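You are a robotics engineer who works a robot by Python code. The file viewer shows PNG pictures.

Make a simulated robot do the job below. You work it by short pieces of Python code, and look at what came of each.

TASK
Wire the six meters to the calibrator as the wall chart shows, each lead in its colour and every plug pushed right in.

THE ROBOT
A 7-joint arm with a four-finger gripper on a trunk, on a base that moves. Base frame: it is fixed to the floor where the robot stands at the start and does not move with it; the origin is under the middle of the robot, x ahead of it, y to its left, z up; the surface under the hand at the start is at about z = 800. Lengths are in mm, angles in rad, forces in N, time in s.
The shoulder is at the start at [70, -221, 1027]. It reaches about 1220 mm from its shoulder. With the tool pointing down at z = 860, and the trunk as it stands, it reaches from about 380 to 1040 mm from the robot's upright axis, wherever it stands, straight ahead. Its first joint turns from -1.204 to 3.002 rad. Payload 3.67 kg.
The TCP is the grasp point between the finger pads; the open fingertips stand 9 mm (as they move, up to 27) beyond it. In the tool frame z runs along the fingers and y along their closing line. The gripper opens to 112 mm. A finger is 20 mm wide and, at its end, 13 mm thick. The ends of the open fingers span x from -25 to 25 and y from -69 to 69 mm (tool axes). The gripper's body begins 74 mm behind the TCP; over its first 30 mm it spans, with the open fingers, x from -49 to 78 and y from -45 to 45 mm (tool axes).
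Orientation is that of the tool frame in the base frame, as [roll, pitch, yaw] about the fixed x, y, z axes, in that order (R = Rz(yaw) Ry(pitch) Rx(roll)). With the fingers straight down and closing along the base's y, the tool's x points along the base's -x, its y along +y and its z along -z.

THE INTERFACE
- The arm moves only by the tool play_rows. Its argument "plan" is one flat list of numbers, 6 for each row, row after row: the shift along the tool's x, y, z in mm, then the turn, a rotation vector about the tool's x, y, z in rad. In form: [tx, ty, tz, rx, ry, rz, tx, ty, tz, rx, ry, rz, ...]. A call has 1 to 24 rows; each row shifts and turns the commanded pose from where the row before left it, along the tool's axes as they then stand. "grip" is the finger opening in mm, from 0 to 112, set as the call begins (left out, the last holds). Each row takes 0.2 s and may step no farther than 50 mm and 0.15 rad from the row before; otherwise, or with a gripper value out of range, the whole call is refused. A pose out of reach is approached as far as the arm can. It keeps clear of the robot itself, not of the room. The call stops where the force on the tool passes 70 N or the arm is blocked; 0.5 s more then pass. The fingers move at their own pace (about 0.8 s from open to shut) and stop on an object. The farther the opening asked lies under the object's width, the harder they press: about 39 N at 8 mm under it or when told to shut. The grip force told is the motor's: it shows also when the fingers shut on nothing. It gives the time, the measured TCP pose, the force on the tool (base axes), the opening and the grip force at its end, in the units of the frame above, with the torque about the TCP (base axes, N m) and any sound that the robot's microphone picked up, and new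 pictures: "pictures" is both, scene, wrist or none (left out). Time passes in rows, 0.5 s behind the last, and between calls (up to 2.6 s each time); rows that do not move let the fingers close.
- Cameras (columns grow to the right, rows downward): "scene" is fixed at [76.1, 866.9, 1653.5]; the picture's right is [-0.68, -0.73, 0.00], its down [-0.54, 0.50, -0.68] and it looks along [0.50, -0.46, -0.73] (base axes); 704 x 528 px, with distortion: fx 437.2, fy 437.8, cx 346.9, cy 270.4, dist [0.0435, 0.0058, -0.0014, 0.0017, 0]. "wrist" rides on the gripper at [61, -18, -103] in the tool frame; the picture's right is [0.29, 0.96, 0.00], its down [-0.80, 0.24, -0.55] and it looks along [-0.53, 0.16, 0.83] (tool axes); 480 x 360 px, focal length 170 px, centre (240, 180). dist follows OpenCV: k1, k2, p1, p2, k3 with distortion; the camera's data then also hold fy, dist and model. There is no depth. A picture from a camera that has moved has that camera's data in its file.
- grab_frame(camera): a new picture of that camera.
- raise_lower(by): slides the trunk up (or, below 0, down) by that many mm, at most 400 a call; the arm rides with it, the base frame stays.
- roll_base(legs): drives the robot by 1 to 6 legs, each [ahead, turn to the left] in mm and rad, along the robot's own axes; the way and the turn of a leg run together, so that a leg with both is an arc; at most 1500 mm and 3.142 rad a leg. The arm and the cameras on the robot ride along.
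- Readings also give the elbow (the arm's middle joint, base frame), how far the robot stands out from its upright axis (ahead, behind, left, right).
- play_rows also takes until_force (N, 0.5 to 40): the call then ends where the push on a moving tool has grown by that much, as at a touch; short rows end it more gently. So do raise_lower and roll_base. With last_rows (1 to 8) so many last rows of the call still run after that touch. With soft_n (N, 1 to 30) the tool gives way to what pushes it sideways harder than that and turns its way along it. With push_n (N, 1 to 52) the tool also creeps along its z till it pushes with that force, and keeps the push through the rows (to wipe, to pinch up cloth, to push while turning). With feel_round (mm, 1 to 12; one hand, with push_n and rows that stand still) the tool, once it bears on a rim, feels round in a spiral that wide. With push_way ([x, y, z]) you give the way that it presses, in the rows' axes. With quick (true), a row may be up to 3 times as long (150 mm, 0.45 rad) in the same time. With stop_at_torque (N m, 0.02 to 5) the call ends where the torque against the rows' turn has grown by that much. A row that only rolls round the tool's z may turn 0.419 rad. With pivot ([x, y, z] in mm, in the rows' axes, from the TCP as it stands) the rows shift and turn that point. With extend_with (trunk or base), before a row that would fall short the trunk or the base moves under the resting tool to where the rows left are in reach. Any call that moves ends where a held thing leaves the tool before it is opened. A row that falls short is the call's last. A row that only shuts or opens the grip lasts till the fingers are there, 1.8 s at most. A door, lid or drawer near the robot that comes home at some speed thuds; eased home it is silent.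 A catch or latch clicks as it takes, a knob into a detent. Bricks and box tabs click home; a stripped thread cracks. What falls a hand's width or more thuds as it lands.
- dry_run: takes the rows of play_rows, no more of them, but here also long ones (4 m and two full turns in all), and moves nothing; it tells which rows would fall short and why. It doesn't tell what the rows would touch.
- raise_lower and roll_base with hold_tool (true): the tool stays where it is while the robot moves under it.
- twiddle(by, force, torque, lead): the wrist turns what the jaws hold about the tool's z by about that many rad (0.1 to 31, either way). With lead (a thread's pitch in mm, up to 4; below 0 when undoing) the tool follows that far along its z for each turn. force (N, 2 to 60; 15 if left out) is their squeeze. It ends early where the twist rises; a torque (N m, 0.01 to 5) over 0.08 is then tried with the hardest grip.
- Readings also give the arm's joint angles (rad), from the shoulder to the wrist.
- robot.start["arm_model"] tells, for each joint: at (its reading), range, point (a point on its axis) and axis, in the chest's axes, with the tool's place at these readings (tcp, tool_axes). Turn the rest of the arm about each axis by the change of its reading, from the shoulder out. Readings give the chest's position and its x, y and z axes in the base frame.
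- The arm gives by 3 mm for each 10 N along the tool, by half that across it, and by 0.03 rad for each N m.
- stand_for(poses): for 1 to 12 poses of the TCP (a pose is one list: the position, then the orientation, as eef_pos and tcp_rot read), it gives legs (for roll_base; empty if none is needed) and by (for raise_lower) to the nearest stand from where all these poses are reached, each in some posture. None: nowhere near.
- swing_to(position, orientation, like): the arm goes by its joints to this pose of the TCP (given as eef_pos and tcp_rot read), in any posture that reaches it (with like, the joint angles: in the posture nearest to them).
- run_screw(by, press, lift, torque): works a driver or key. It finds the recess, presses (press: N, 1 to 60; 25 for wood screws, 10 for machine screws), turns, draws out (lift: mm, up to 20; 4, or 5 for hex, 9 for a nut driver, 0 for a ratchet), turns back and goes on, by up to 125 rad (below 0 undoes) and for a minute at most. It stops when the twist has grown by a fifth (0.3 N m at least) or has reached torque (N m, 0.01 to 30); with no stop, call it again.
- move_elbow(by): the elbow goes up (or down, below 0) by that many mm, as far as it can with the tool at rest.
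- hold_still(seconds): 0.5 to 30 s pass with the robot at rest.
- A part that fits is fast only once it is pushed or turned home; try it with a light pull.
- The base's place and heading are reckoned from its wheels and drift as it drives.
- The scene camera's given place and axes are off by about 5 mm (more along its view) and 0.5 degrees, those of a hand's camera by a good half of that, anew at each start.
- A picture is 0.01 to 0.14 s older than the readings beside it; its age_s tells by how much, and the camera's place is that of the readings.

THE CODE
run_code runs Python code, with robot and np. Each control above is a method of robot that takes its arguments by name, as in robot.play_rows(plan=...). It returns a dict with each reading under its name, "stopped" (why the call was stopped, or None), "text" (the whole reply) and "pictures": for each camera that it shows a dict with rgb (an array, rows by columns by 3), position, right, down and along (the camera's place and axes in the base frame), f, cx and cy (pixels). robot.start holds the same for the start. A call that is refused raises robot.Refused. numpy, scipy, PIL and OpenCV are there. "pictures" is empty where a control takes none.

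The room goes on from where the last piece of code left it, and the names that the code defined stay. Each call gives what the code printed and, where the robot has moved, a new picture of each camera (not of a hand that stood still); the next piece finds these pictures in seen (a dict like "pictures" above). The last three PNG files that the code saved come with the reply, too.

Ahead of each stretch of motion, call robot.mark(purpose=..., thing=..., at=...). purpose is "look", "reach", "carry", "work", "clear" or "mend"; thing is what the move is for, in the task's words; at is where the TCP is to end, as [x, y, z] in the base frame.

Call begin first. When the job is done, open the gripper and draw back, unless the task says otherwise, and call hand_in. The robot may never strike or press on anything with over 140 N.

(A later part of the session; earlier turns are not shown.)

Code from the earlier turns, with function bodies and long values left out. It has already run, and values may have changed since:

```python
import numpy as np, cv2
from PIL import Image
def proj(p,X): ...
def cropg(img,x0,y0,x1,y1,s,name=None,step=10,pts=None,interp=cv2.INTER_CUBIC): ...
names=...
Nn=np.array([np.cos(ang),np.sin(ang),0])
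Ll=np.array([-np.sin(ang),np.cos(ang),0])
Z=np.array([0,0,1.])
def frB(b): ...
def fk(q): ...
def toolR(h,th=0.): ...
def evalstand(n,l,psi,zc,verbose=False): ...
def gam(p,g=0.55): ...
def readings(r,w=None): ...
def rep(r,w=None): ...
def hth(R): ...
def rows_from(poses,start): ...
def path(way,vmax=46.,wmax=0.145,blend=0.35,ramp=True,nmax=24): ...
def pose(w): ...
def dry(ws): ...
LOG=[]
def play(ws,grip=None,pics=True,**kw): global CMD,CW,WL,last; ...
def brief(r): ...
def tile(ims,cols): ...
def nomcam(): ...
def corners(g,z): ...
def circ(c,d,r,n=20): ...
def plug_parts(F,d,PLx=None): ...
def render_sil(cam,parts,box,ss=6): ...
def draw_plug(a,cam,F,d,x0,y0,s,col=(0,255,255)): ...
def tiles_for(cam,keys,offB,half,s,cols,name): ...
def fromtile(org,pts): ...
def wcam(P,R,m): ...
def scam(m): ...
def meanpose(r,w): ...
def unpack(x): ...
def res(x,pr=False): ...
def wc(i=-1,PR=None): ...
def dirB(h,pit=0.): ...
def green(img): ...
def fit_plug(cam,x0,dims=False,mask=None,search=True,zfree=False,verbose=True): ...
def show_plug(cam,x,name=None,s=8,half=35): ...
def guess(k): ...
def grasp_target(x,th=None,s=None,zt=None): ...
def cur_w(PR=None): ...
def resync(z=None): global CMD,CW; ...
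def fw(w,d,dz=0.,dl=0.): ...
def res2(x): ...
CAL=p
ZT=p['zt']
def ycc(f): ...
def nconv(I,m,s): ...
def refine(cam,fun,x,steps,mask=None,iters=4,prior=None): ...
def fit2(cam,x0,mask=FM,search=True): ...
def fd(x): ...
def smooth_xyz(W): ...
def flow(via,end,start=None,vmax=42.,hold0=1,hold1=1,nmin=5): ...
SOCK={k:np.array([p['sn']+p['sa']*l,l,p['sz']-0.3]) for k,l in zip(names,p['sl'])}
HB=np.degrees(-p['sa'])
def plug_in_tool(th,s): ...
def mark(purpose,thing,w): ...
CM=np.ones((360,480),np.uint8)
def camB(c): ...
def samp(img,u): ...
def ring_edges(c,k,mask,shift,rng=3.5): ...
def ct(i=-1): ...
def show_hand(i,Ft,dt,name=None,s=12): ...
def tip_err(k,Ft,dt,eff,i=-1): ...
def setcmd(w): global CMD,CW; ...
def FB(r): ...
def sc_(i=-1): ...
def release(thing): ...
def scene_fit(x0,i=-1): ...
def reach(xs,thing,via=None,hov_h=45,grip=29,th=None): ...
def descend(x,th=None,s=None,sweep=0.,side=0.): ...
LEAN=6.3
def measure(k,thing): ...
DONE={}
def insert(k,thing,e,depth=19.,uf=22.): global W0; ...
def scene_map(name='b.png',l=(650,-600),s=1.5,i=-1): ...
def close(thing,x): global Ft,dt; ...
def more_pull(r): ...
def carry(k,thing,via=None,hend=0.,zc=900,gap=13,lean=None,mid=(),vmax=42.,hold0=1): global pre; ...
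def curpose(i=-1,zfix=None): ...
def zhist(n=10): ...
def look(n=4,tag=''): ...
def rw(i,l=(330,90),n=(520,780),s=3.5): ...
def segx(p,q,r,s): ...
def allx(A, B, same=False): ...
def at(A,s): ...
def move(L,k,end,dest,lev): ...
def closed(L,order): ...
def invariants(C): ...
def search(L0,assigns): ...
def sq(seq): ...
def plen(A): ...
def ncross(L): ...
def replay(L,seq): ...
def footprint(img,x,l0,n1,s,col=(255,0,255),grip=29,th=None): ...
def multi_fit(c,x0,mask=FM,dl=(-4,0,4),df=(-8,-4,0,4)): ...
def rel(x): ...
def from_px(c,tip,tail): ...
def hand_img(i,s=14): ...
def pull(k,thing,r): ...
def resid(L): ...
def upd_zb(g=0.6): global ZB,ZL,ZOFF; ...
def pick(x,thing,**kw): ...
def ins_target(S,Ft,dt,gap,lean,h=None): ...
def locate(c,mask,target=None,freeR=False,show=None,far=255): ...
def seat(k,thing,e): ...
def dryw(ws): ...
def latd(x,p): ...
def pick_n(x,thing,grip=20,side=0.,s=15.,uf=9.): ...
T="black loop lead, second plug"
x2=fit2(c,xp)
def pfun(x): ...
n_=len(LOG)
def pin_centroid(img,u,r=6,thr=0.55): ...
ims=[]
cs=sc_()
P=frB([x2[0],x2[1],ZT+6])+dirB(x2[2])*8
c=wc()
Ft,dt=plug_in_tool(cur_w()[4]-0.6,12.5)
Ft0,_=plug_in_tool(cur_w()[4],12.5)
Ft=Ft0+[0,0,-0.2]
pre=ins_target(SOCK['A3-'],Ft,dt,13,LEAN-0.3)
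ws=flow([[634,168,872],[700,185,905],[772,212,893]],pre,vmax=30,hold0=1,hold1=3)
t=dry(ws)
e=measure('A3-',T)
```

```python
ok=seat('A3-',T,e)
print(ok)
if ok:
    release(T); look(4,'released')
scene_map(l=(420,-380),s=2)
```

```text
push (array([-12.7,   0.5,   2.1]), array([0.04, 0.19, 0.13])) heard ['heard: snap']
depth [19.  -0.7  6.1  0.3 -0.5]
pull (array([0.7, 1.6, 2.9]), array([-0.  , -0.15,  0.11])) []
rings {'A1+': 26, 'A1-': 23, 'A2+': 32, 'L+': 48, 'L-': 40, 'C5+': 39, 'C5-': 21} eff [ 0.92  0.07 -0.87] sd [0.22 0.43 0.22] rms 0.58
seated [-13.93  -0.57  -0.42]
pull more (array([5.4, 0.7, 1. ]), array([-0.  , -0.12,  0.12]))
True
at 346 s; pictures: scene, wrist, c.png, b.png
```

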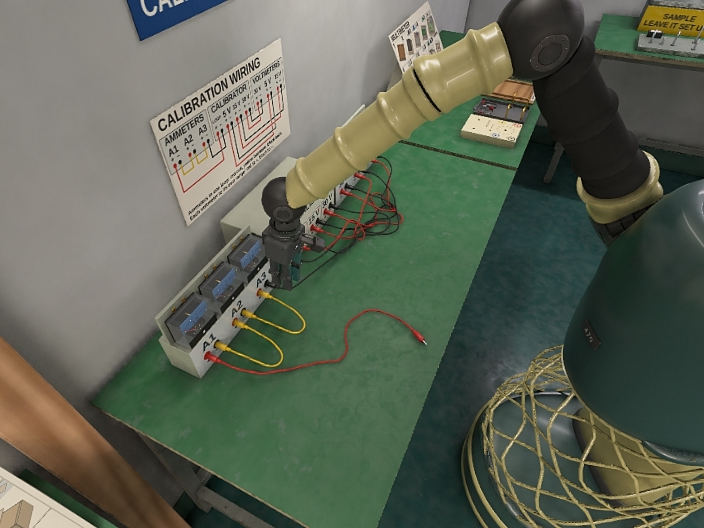

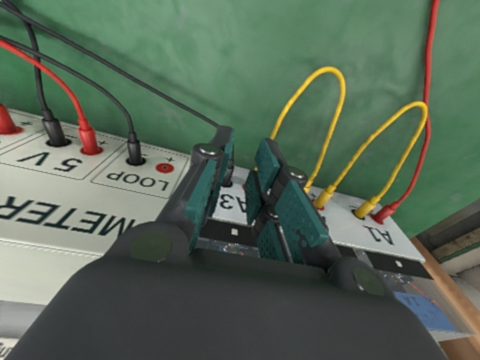

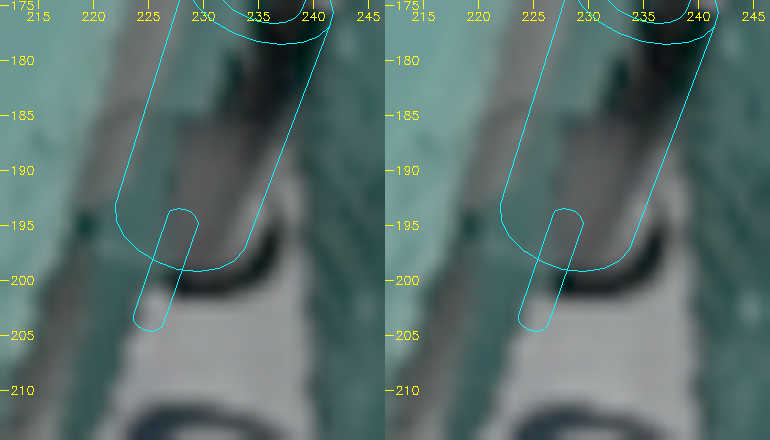

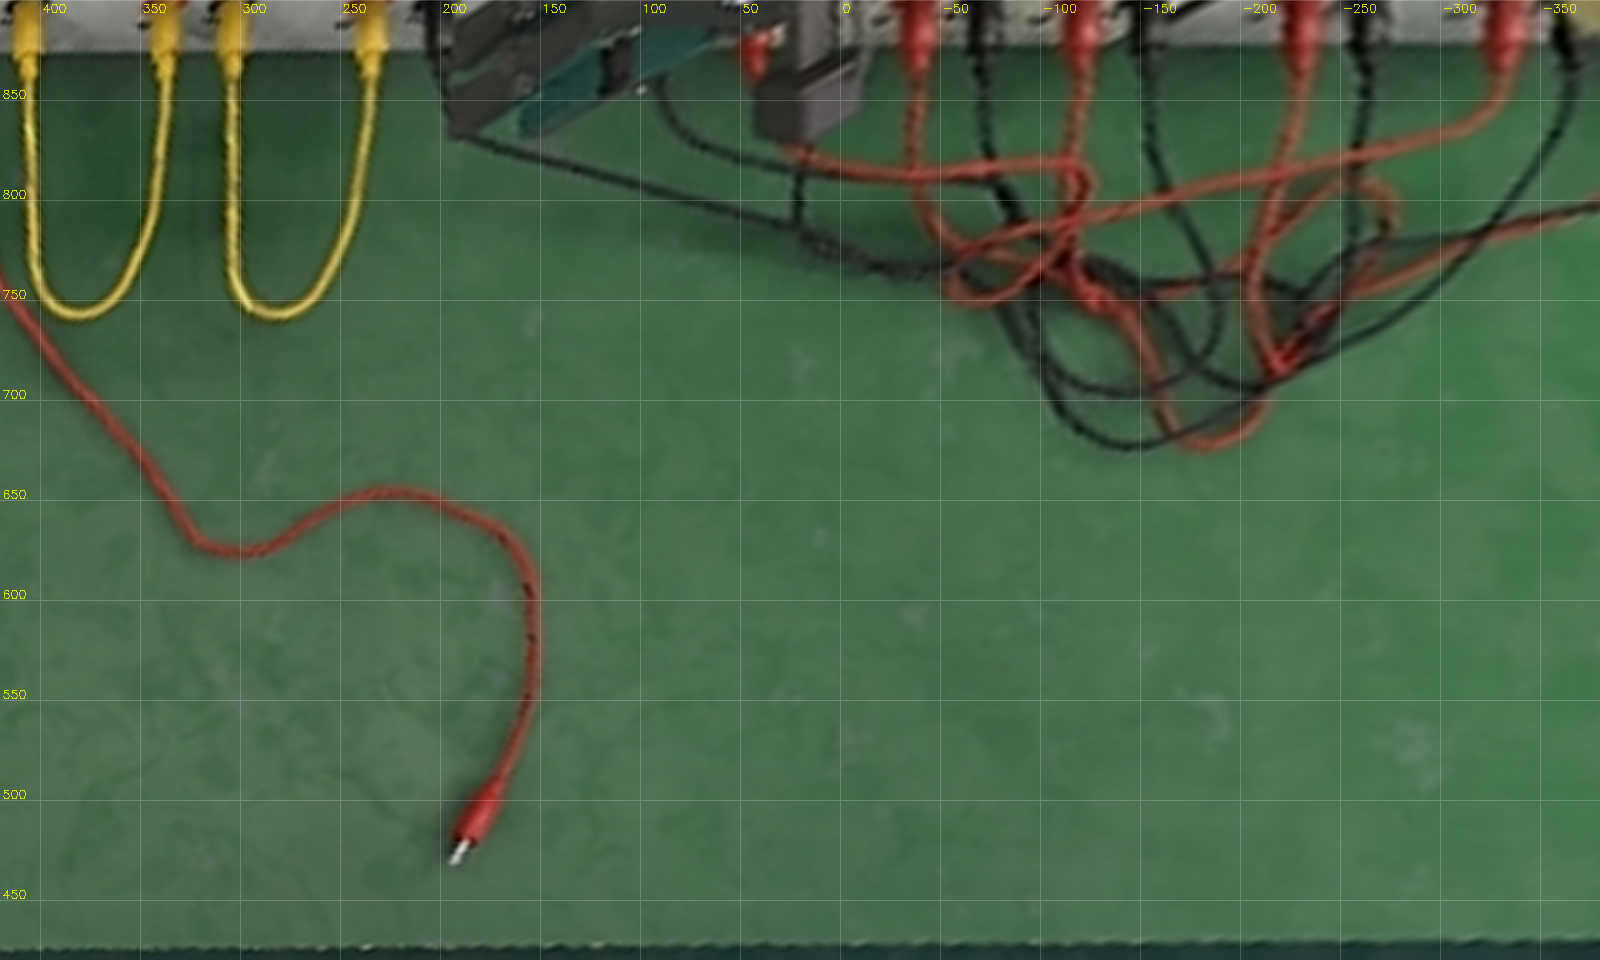

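```python
c=wc(); cs=sc_()
# find the black strand in both pictures: search (n,z) in planes of constant l
def dark(cam,P):
    u=proj(cam,P).astype(np.float32); Y=cam['rgbf'][...,1].astype(np.float32)
    return cv2.remap(Y,u[...,0],u[...,1],cv2.INTER_LINEAR)
ims=[]
for l in (185,170,154,135,115):
    nn,zz=np.meshgrid(np.arange(770,850,.25),np.arange(860,800,-.25)); P=nn[...,None]*Nn+l*Ll+zz[...,None]*Z
    a=dark(c,P); b=dark(cs,P); im=np.dstack([a,b,b]).clip(0,255); im=(255*(im/160).clip(0,1)).astype(np.uint8).copy()
    for n0 in range(770,850,10): cv2.line(im,((n0-770)*4,0),((n0-770)*4,6),(255,255,0),1); cv2.putText(im,str(n0),((n0-770)*4+1,16),0,.3,(255,255,0),1)
    for z0 in range(810,860,10): cv2.line(im,(0,(860-z0)*4),(6,(860-z0)*4),(255,255,0),1); cv2.putText(im,str(z0),(8,(860-z0)*4+3),0,.3,(255,255,0),1)
    cv2.putText(im,'l=%d'%l,(250,230),0,.5,(255,255,255),1); ims.append(cv2.resize(im,None,fx=1.6,fy=1.6))
Image.fromarray(tile(ims,3)).save('a.png')
```

```text
at 346 s; pictures: a.png
```

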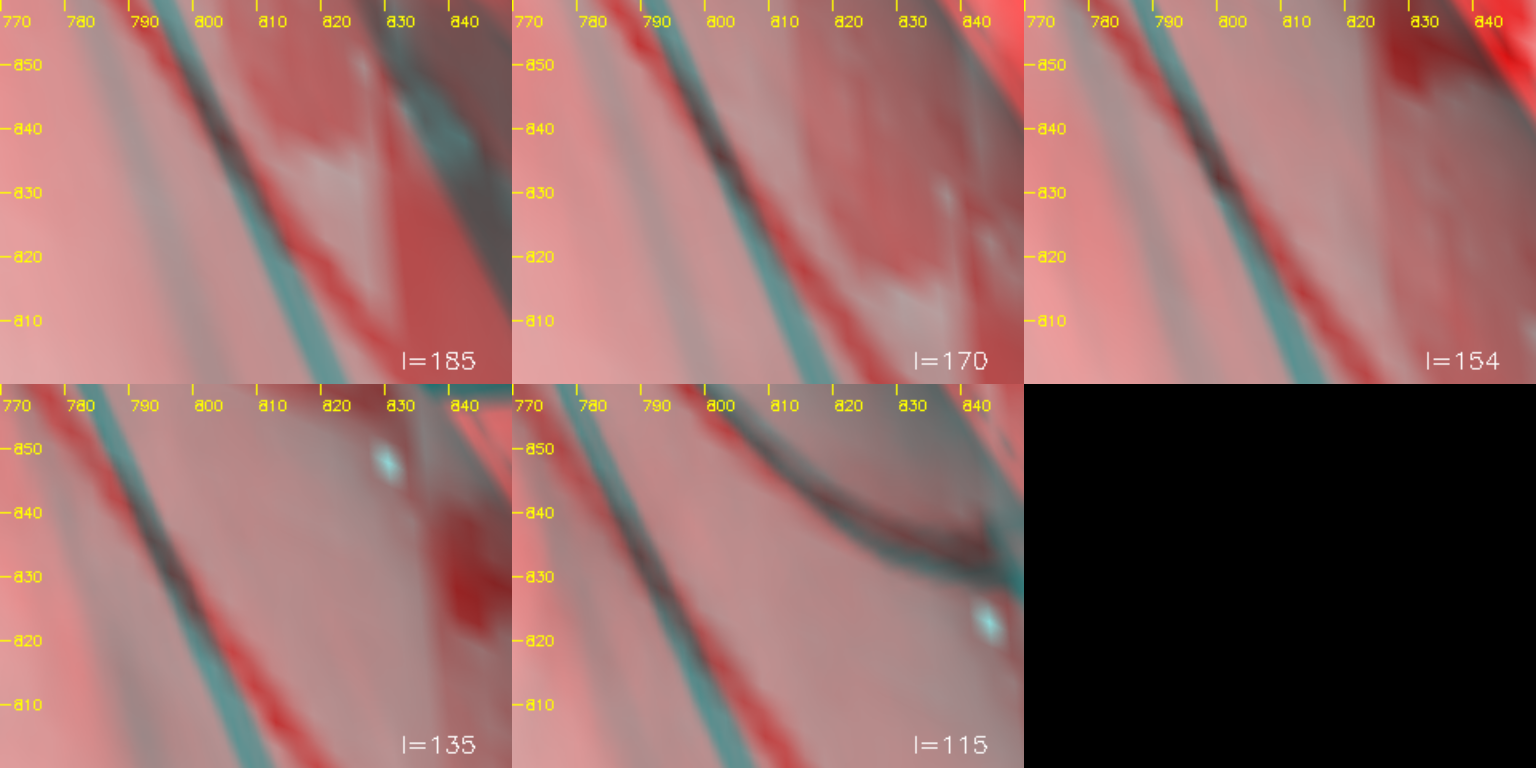

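```python
T="red loop lead, second plug"
xs_=fit2(sc_(),[480,187,150],mask=None,search=False); xs_[:2]+=[-3,0.5]
xp=reach(xs_,T,via=[[760,220,930],[565,172,912]],grip=29)
```

```text
plug [480.54 187.95 151.44] 0.113
{'clock': 350.2, 'wrist_force': [-0.8, -0.4, 0.0], 'moment': [0.0, -0.03, -0.02], 'finger_gap': 29.2, 'gripper_force': 0.1, 'joint angles': [2.615, 0.412, 0.506, 2.269, -0.778, -0.737, -1.183], 'stopped': None} B [519.2 168.2 880.6]
["joints allow a turn about the tool's z of: [3.316, -2.094]"]
plug [479.33 190.47 150.28] 0.052
corr [ -2.9   1.  -51.3  -1.    0.3]
at 350 s; pictures: scene, wrist, a.png
```

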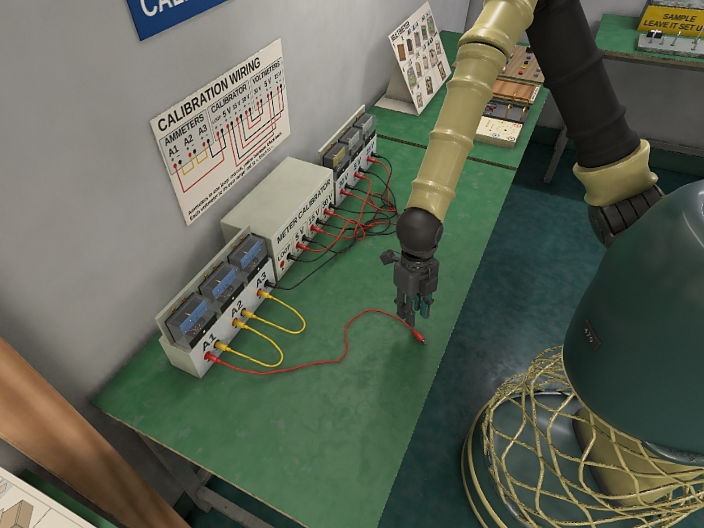

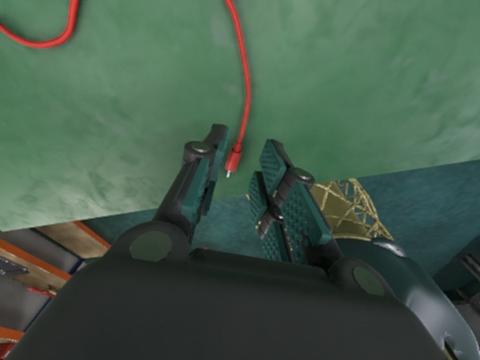

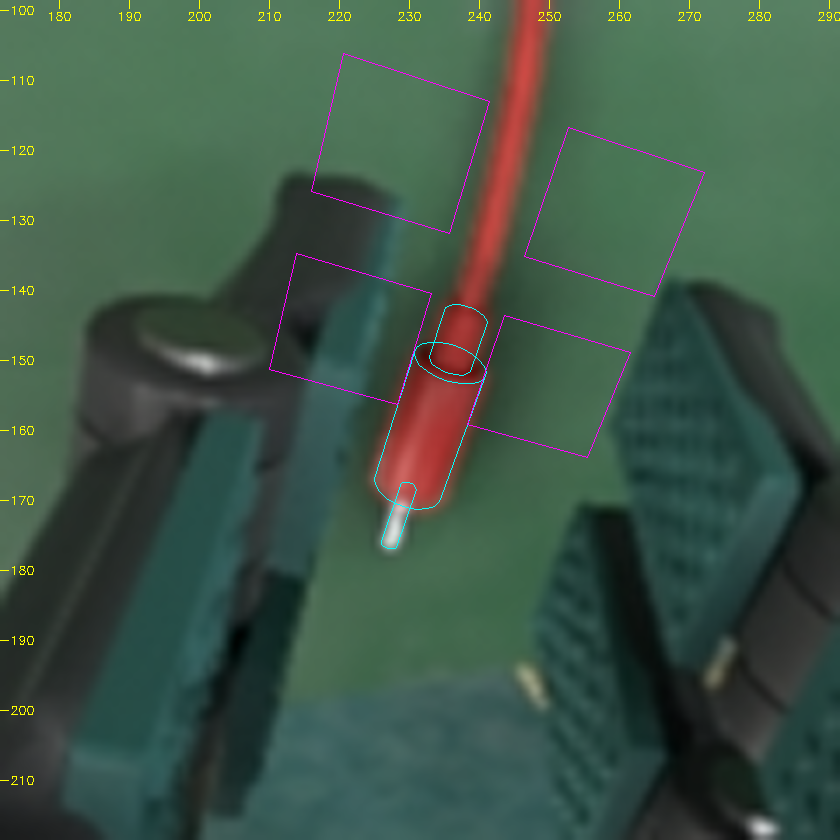

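```python
s=pick(xp,T,s=15.4); print(s)
if s:
    e=carry('L+',T,via=[[518,168,875],[600,160,945],[720,152,945],[790,154,900]],hold0=1)
    scene_map(l=(520,-280),s=2)
```

```text
down F (array([-1.5, -0.5,  4.1]), array([-0.03, -0.08, -0.02])) z 830.5 cmd [512.3 168.9 822.4 150.4   5.5]
plug [478.92 190.33 150.68] 0.048
s 15.04 lat -0.81 dh 0.2
closed 12.0 35.1 (array([0.9, 0.5, 1.6]), array([ 0.01, -0.04,  0.01]))
15.043150328889935
{'clock': 357.3, 'wrist_force': [0.0, -0.4, 0.9], 'moment': [0.02, 0.0, 0.01], 'finger_gap': 12.0, 'gripper_force': 35.3, 'joint angles': [2.485, -0.033, -0.093, 1.765, 0.058, -0.627, 0.417], 'stopped': None} B [808.9 153.4 864.4]
["joints allow a turn about the tool's z of: [1.222, -4.363]"]
rings {'A2+': 21, 'A2-': 27, 'L+': 23, 'C5+': 38, 'C5-': 40, 'C15+': 40, 'C15-': 25} eff [ 1.35  0.56 -1.21] sd [0.24 0.53 0.25] rms 0.55
tip err [ 9.85 -0.99 -0.1 ] dir [1.    0.006 0.016]
at 357 s; pictures: scene, wrist, c.png, a.png, b.png
```

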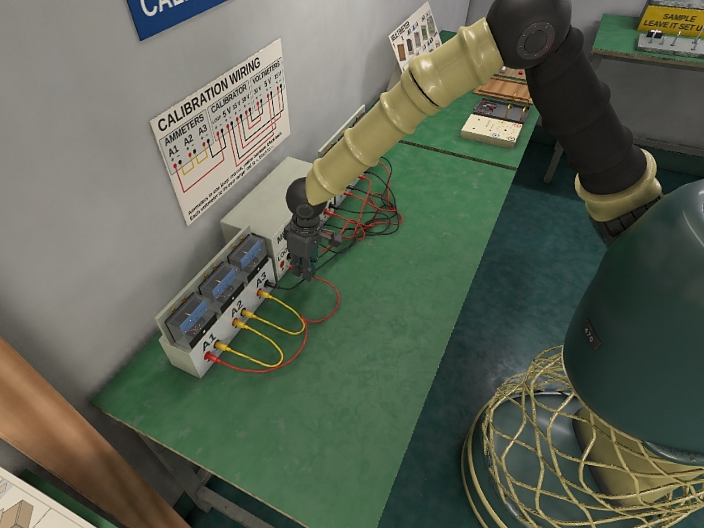

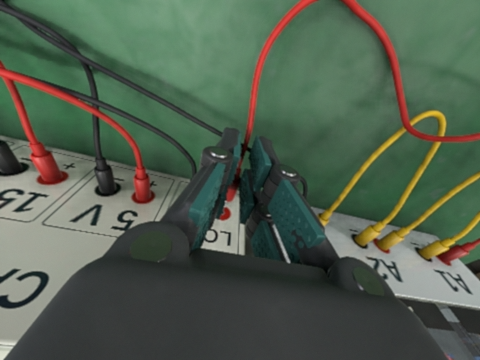

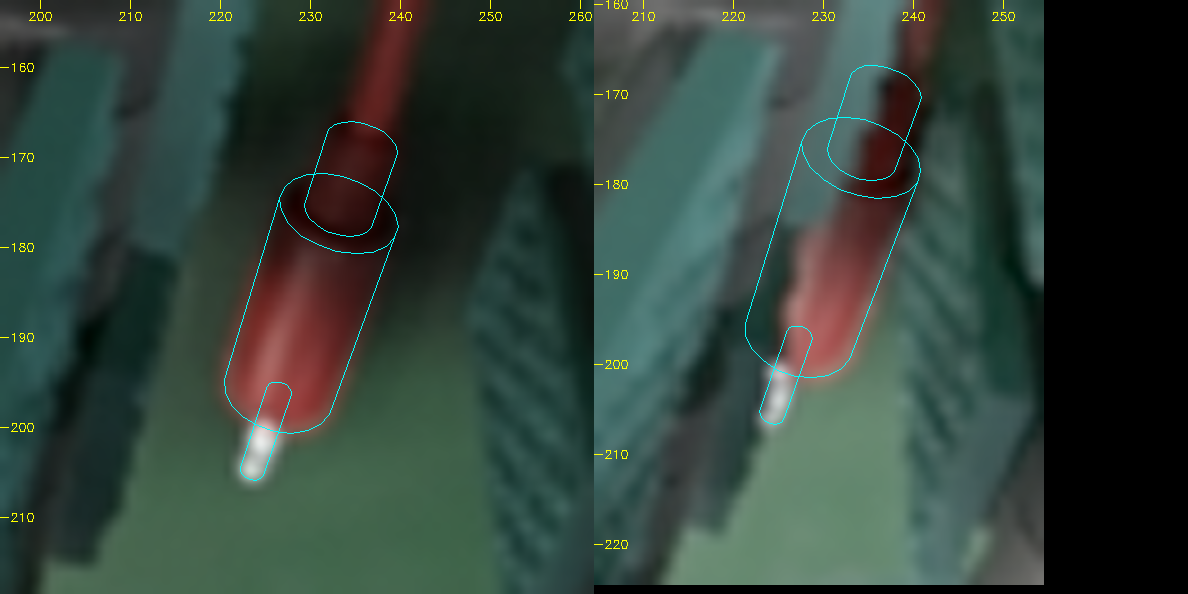

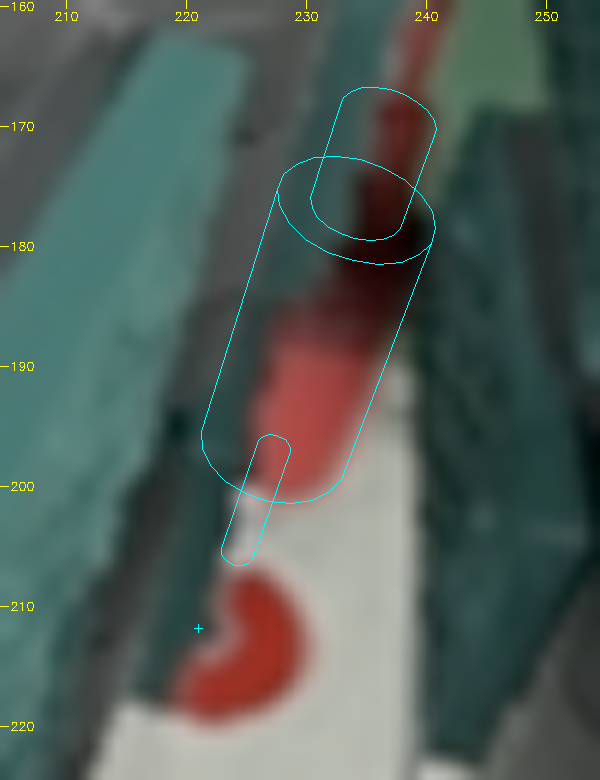

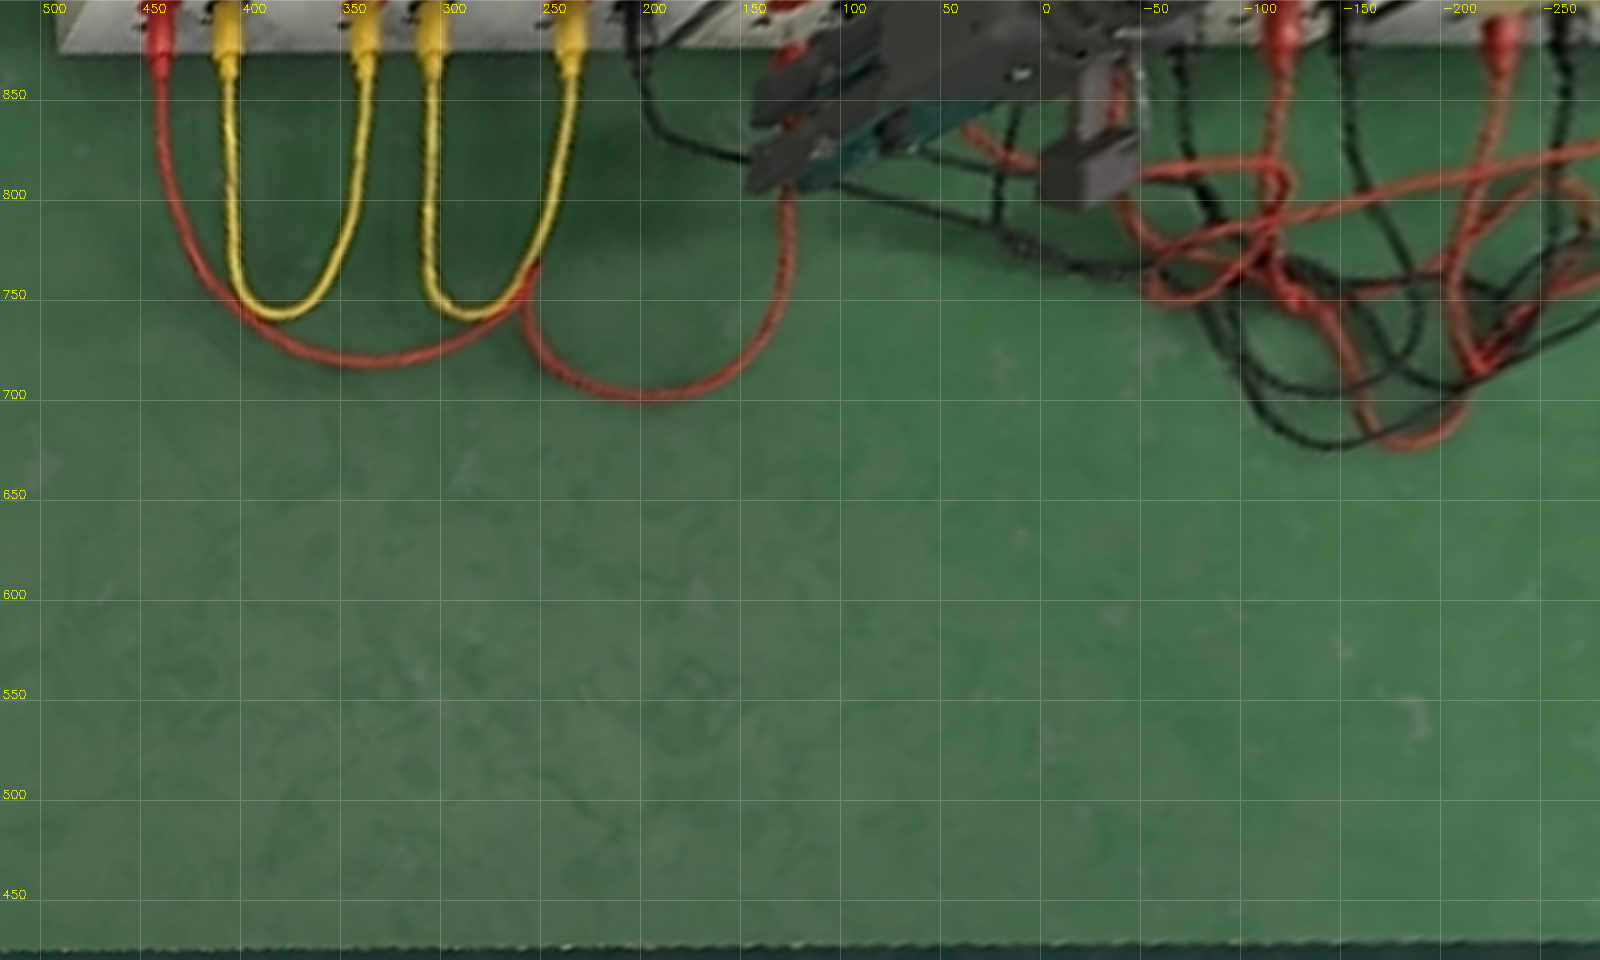

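```python
ok=seat('L+',T,e)
print(ok)
if ok:
    release(T); look(4,'released')
print({k:np.round(v,1).tolist() for k,v in DONE.items()})
```

```text
push (array([-12.5,   2.7,  -0.2]), array([0.07, 0.32, 0.07])) heard ['heard: snap']
depth [18.7  0.5  6.6  0.1 -0.7]
pull (array([-0. ,  1.6,  2.4]), array([ 0.07, -0.08,  0.09])) []
rings {'A2+': 21, 'A2-': 23, 'A3+': 8, 'C5+': 38, 'C5-': 40, 'C15+': 40, 'C15-': 16} eff [ 0.7  -0.42 -1.13] sd [0.22 0.46 0.22] rms 0.6
seated [-14.04   0.58  -0.03]
pull more (array([5.2, 2.1, 1.2]), array([ 0.01, -0.17,  0.04]))
True
{'A1-': [-14.7, 0.2, 0.0], 'A3+': [-14.0, -0.2, -0.7], 'A2-': [-14.1, -0.3, 0.4], 'C15-': [-13.3, -0.1, -0.5], 'V15+': [-12.8, 1.4, -0.9], 'C15+': [-13.7, -0.2, -0.6], 'V15-': [-13.1, -1.0, -0.5], 'V30+': [-13.8, 0.7, -0.8], 'C30+': [-14.2, 0.2, -0.0], 'V30-': [-13.6, -0.9, -0.4], 'C30-': [-13.4, 0.1, -0.3], 'C5-': [-13.6, -0.1, -0.3], 'V5-': [-12.8, -0.0, 0.4], 'L-': [-13.6, -0.3, -0.8], 'C5+': [-14.0, 0.9, -0.6], 'A1+': [-13.8, -0.0, 0.2], 'V5+': [-13.8, 0.4, -0.6], 'A3-': [-13.9, -0.6, -0.4], 'L+': [-14.0, 0.6, -0.0]}
at 363 s; pictures: scene, wrist, c.png
```

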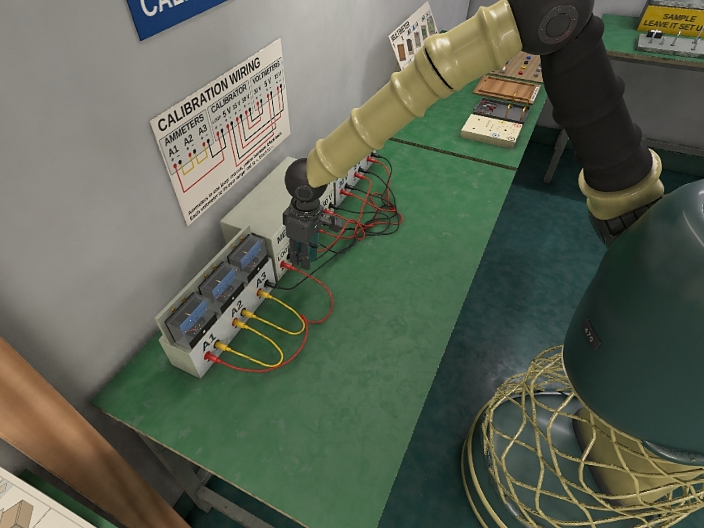

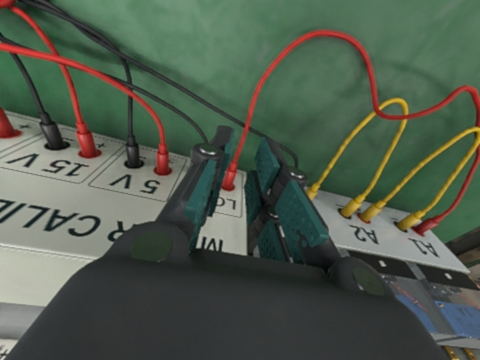

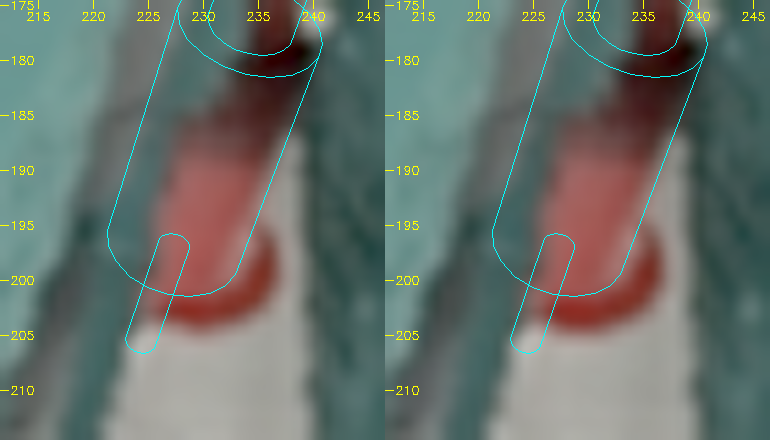

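```python
end=np.array([650,60,985,0,6.])
ws=flow([[770,140,940],[700,95,975]],end,hold0=1,hold1=1); t=dry(ws); print(len(ws),t)
if 'every row' in t:
    mark("clear","all leads plugged",end); r=play(ws,grip=90); brief(r); look(6,'final')
    print([l for l in r['text'].split('\n') if 'heard' in l])
cs=sc_()
cropg(LOG[-1]['S']['rgb'],150,130,420,390,5,'a.png',step=0)
cropg(gam(LOG[-1]['W'],.7),0,0,480,300,3,'b.png',step=0)
cropg(LOG[-1]['S']['rgb'],145,35,295,230,6,'c.png',step=0)
```

```text
8 every row is in reach
{'clock': 364.7, 'wrist_force': [0.7, -0.5, 0.4], 'moment': [0.02, -0.01, -0.02], 'finger_gap': 89.6, 'gripper_force': 0.0, 'joint angles': [2.92, -0.049, -0.117, 2.15, 0.042, -0.682, 0.38], 'stopped': None} B [654.7  58.  991.2]
["joints allow a turn about the tool's z of: [0.873, -4.363]"]
[]
at 365 s; pictures: scene, wrist, a.png, b.png, c.png
```

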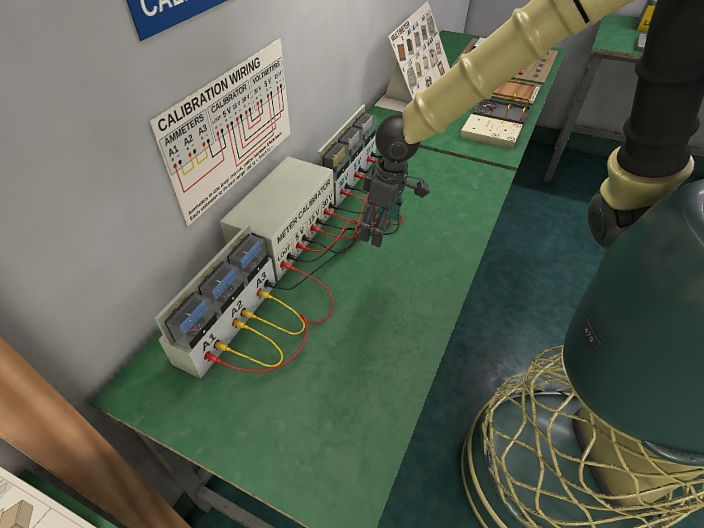

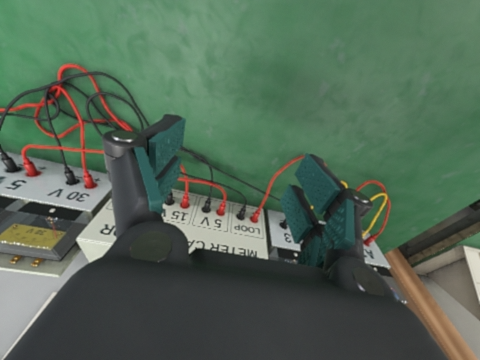

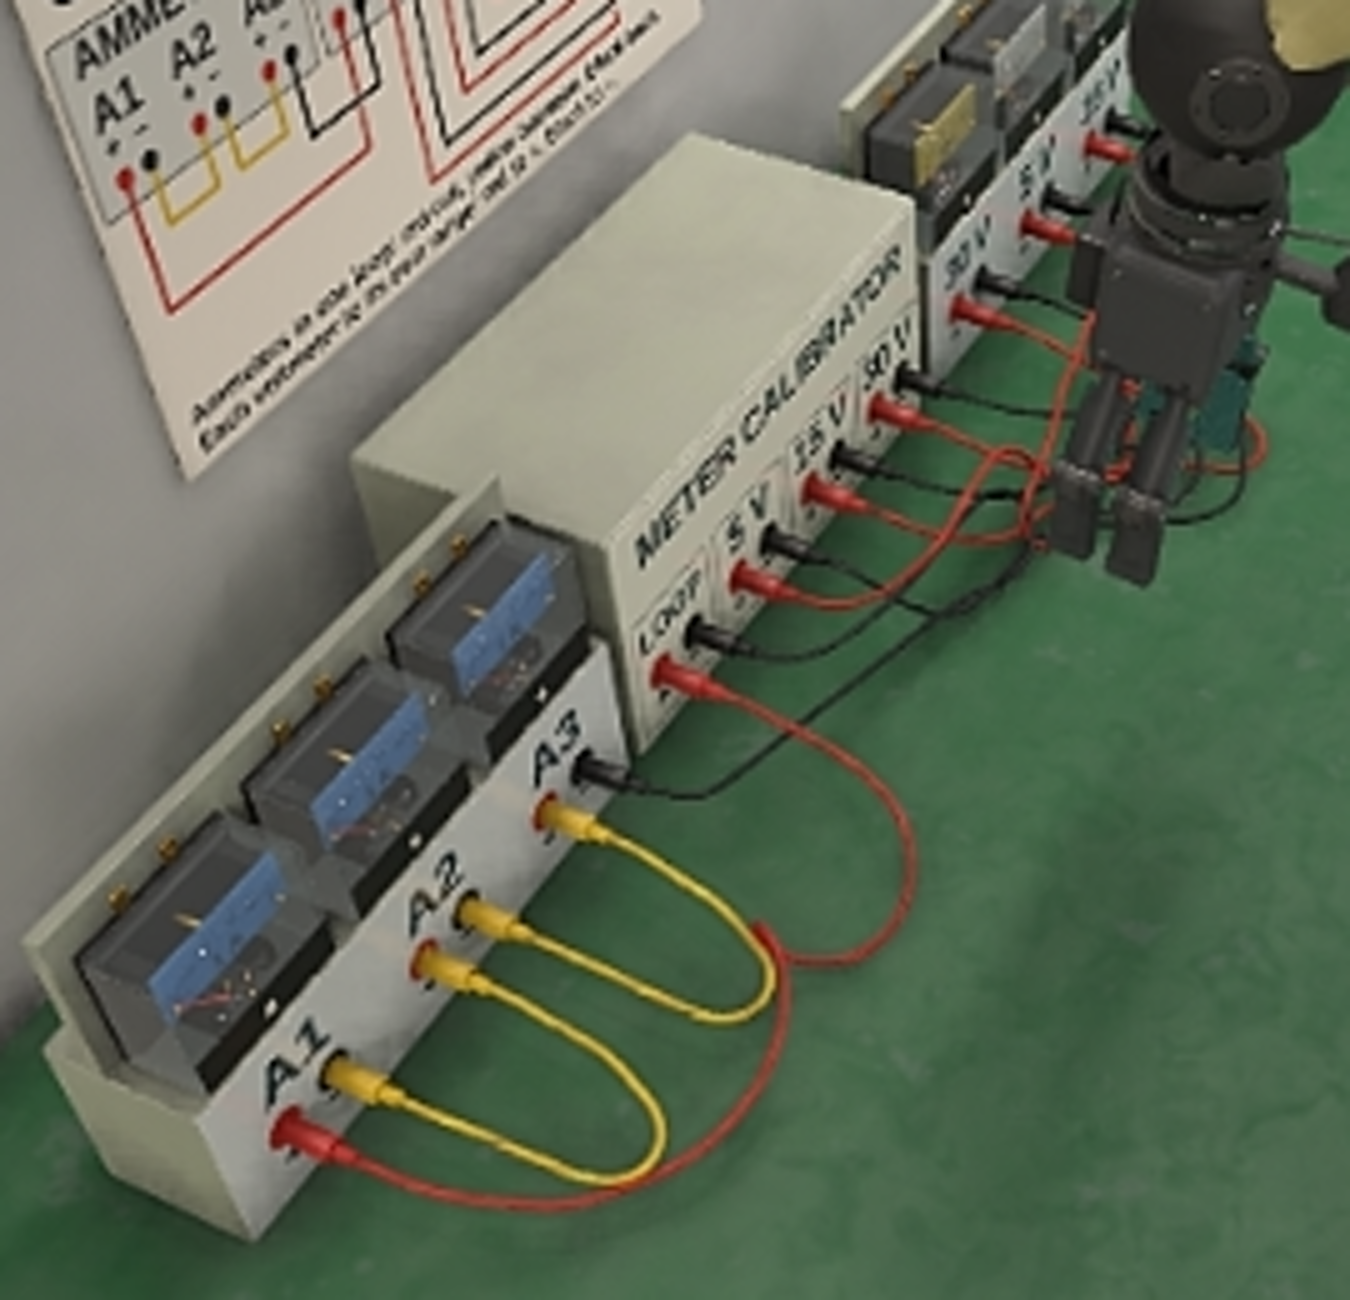

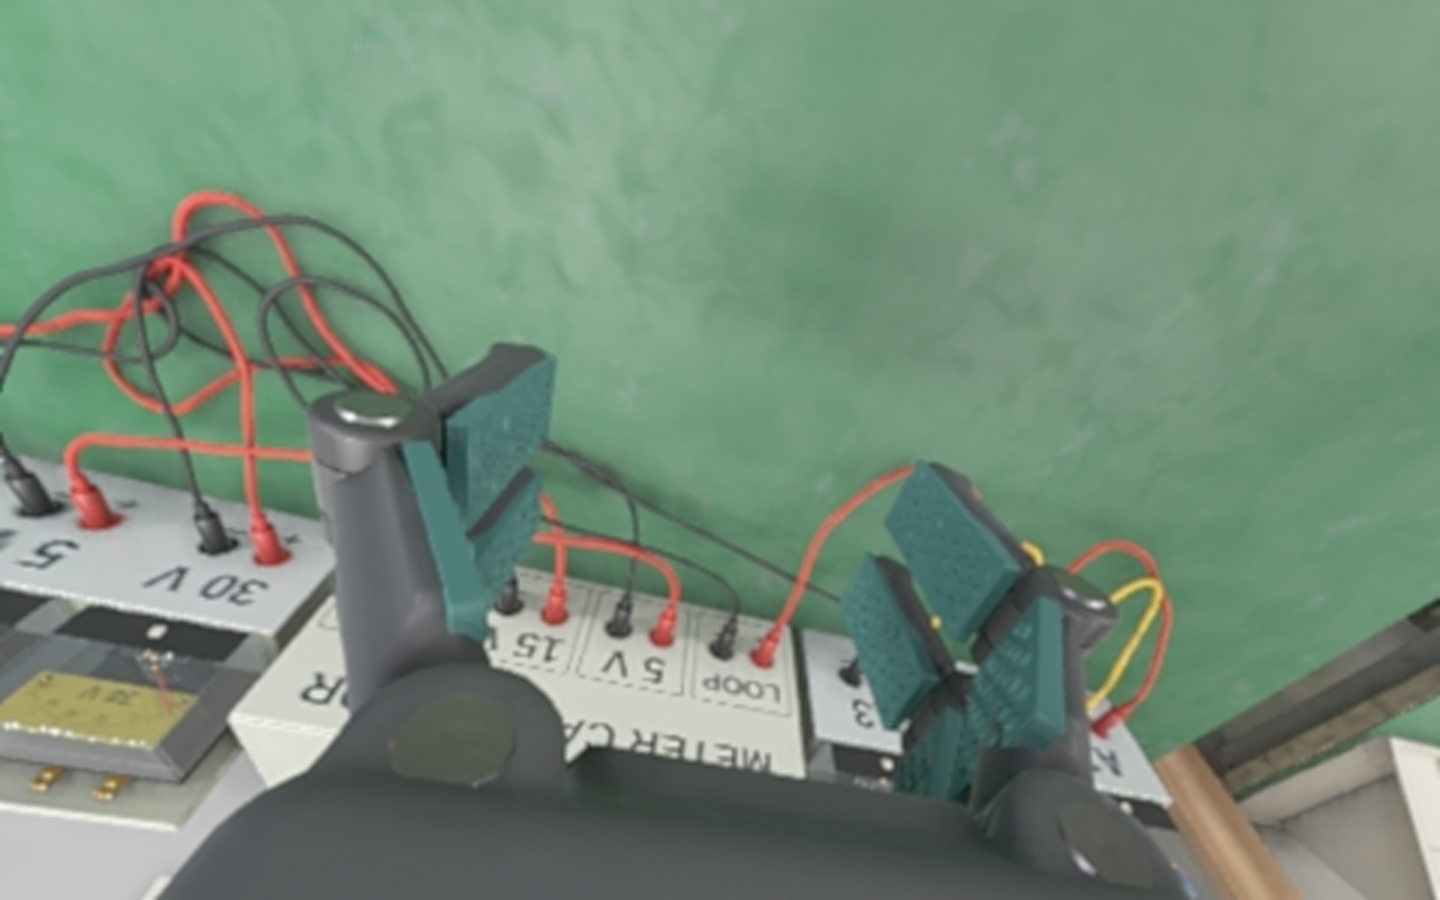

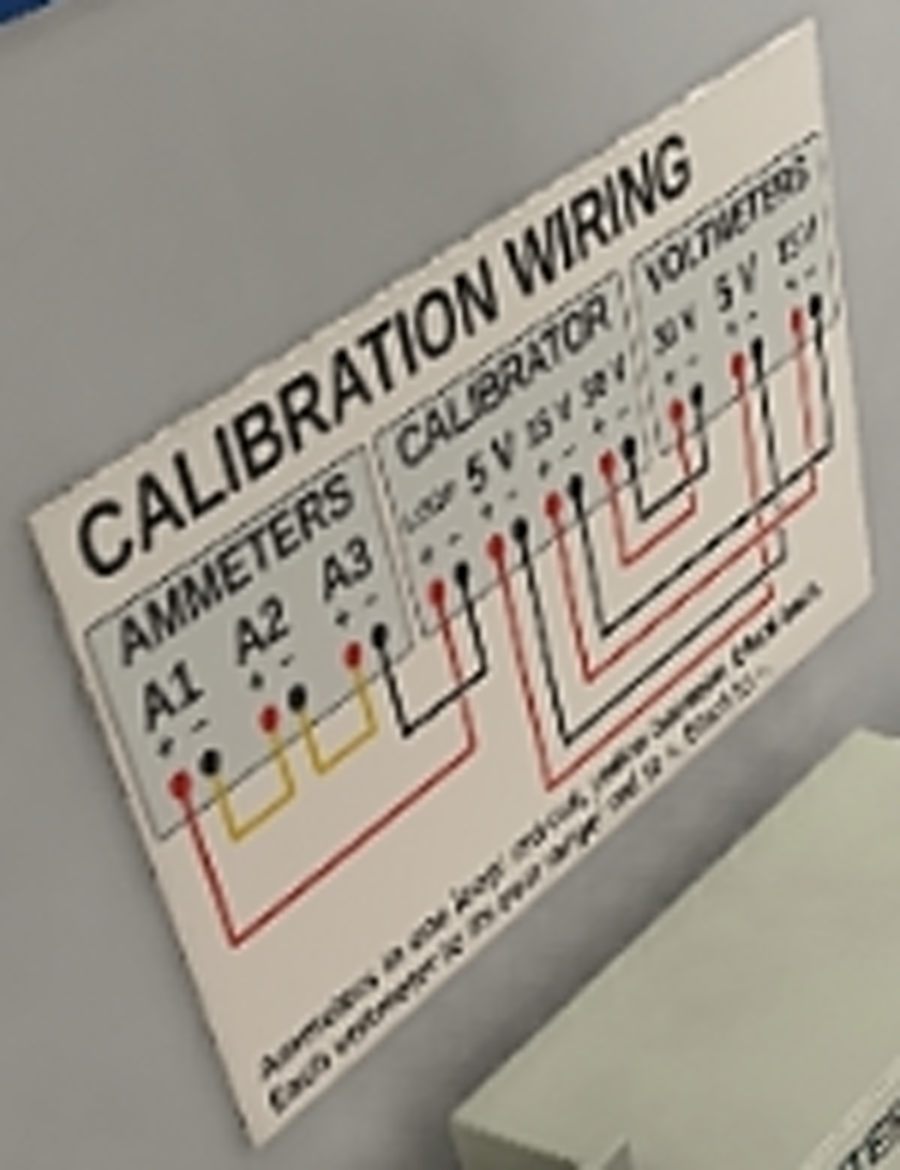

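```python
ims=[]; cache={}
import io,contextlib
for k in names:
    F=frB(SOCK[k]); d=dirB(HB); best=None
    for j in range(len(LOG)-1,5,-1):
        g=LOG[j]
        if abs(g['CW'][3])>5 or g['CW'][0]<790: continue
        c=wc(j); u=proj(c,np.array([F,F-d*25,F-d*34]))
        dist=np.linalg.norm(c['position']-F)
        if dist>290 or u.min()<14 or u[:,0].max()>466 or u[:,1].max()>345: continue
        okm=CM[np.round(u[:,1]).astype(int),np.round(u[:,0]).astype(int)].min()>0
        if g['tag']=='released' and (abs(g['CW'][1]-SOCK[k][1])<8 or (okm and abs(g['CW'][1]-SOCK[k][1])>60)): best=j; break
    j=best; c=wc(j)
    with contextlib.redirect_stdout(io.StringIO()): eff=locate(c,CM,k)
    cb=dict(c); cb['position']=c['position']+frB(eff); u=proj(cb,F-d*14); x0,y0=max(0,int(u[0])-21),max(0,int(u[1])-21)
    a=cropg(gam(LOG[j]['W'],.6),x0,y0,x0+42,y0+42,7,step=0); draw_plug(a,cb,F,d,x0,y0,7)
    b=np.zeros((294,294,3),np.uint8); b[:a.shape[0],:a.shape[1]]=a; cv2.putText(b,'%s #%d'%(k,j),(4,18),0,.6,(255,255,0),2); ims.append(b)
Image.fromarray(tile(ims,5)).save('a.png')
r=robot.hold_still(seconds=1.0); print([l for l in r['text'].split('\n') if 'heard' in l], r['wrist_force'])
```

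```text
[] [-0.5, 0.4, 0.4]
at 366 s; pictures: scene, wrist, a.png
```

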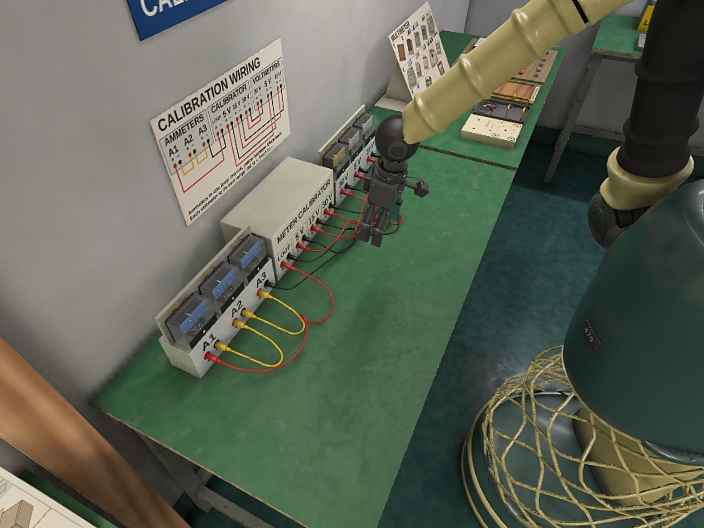

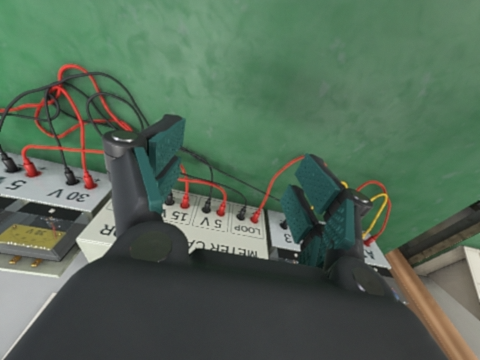

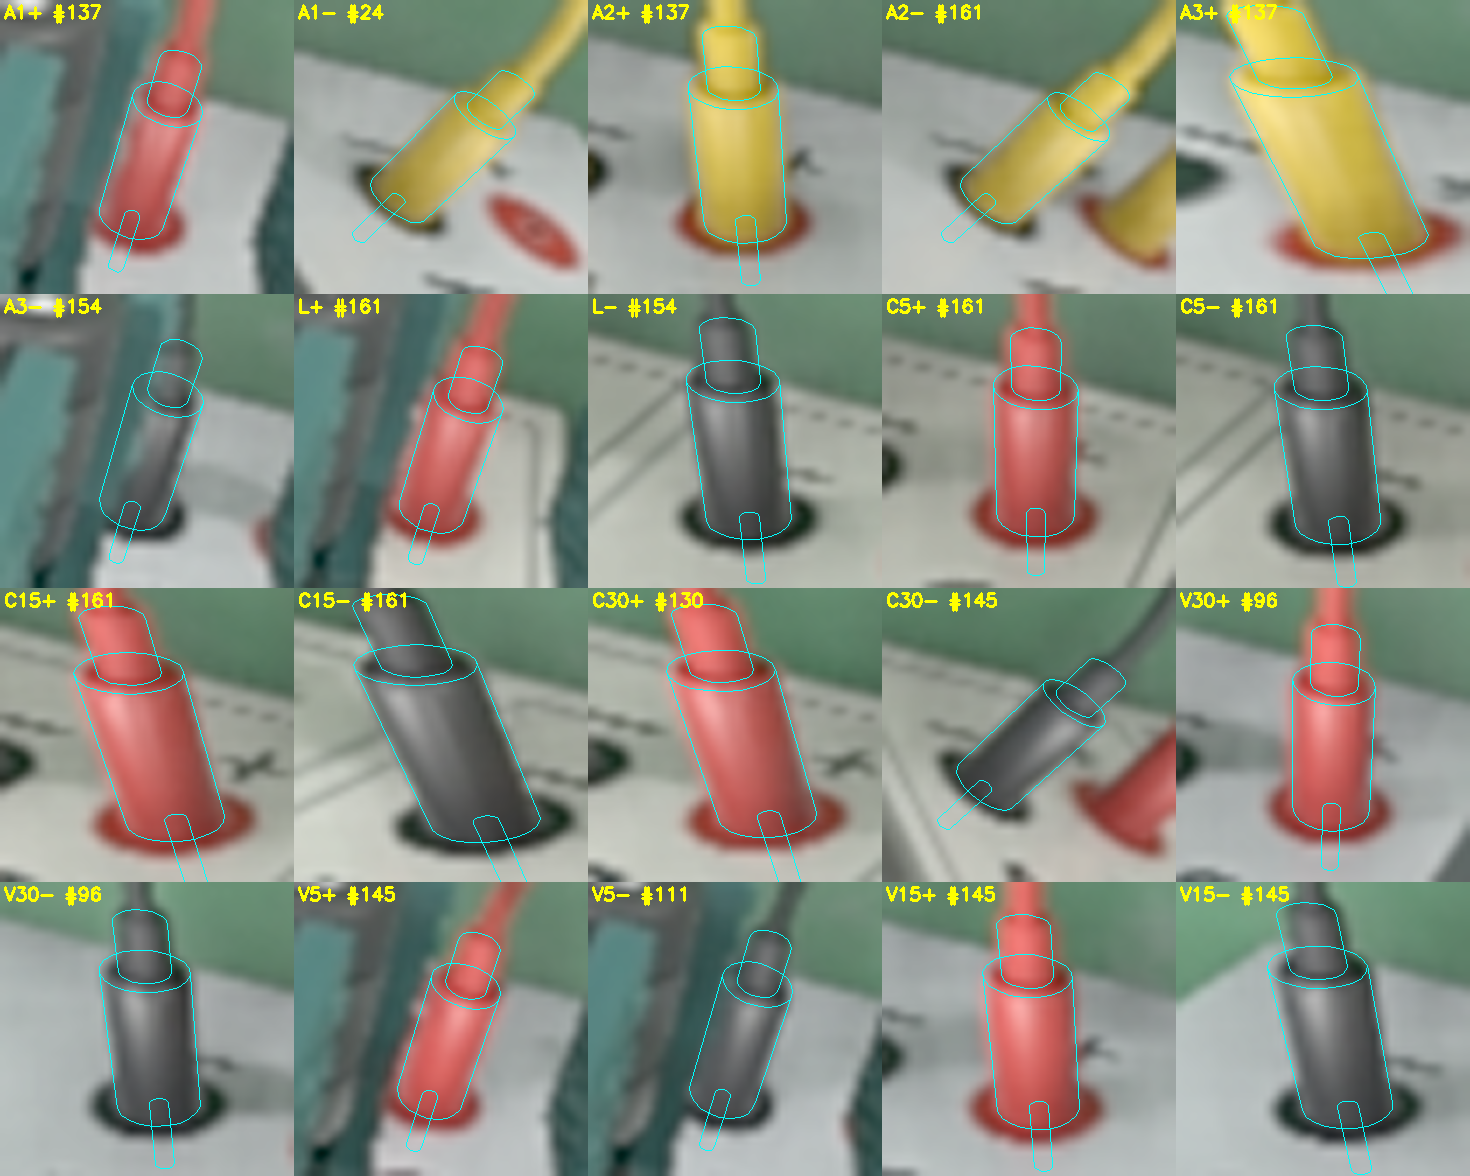

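Request:
hand_in()

```text
Handed in.
```

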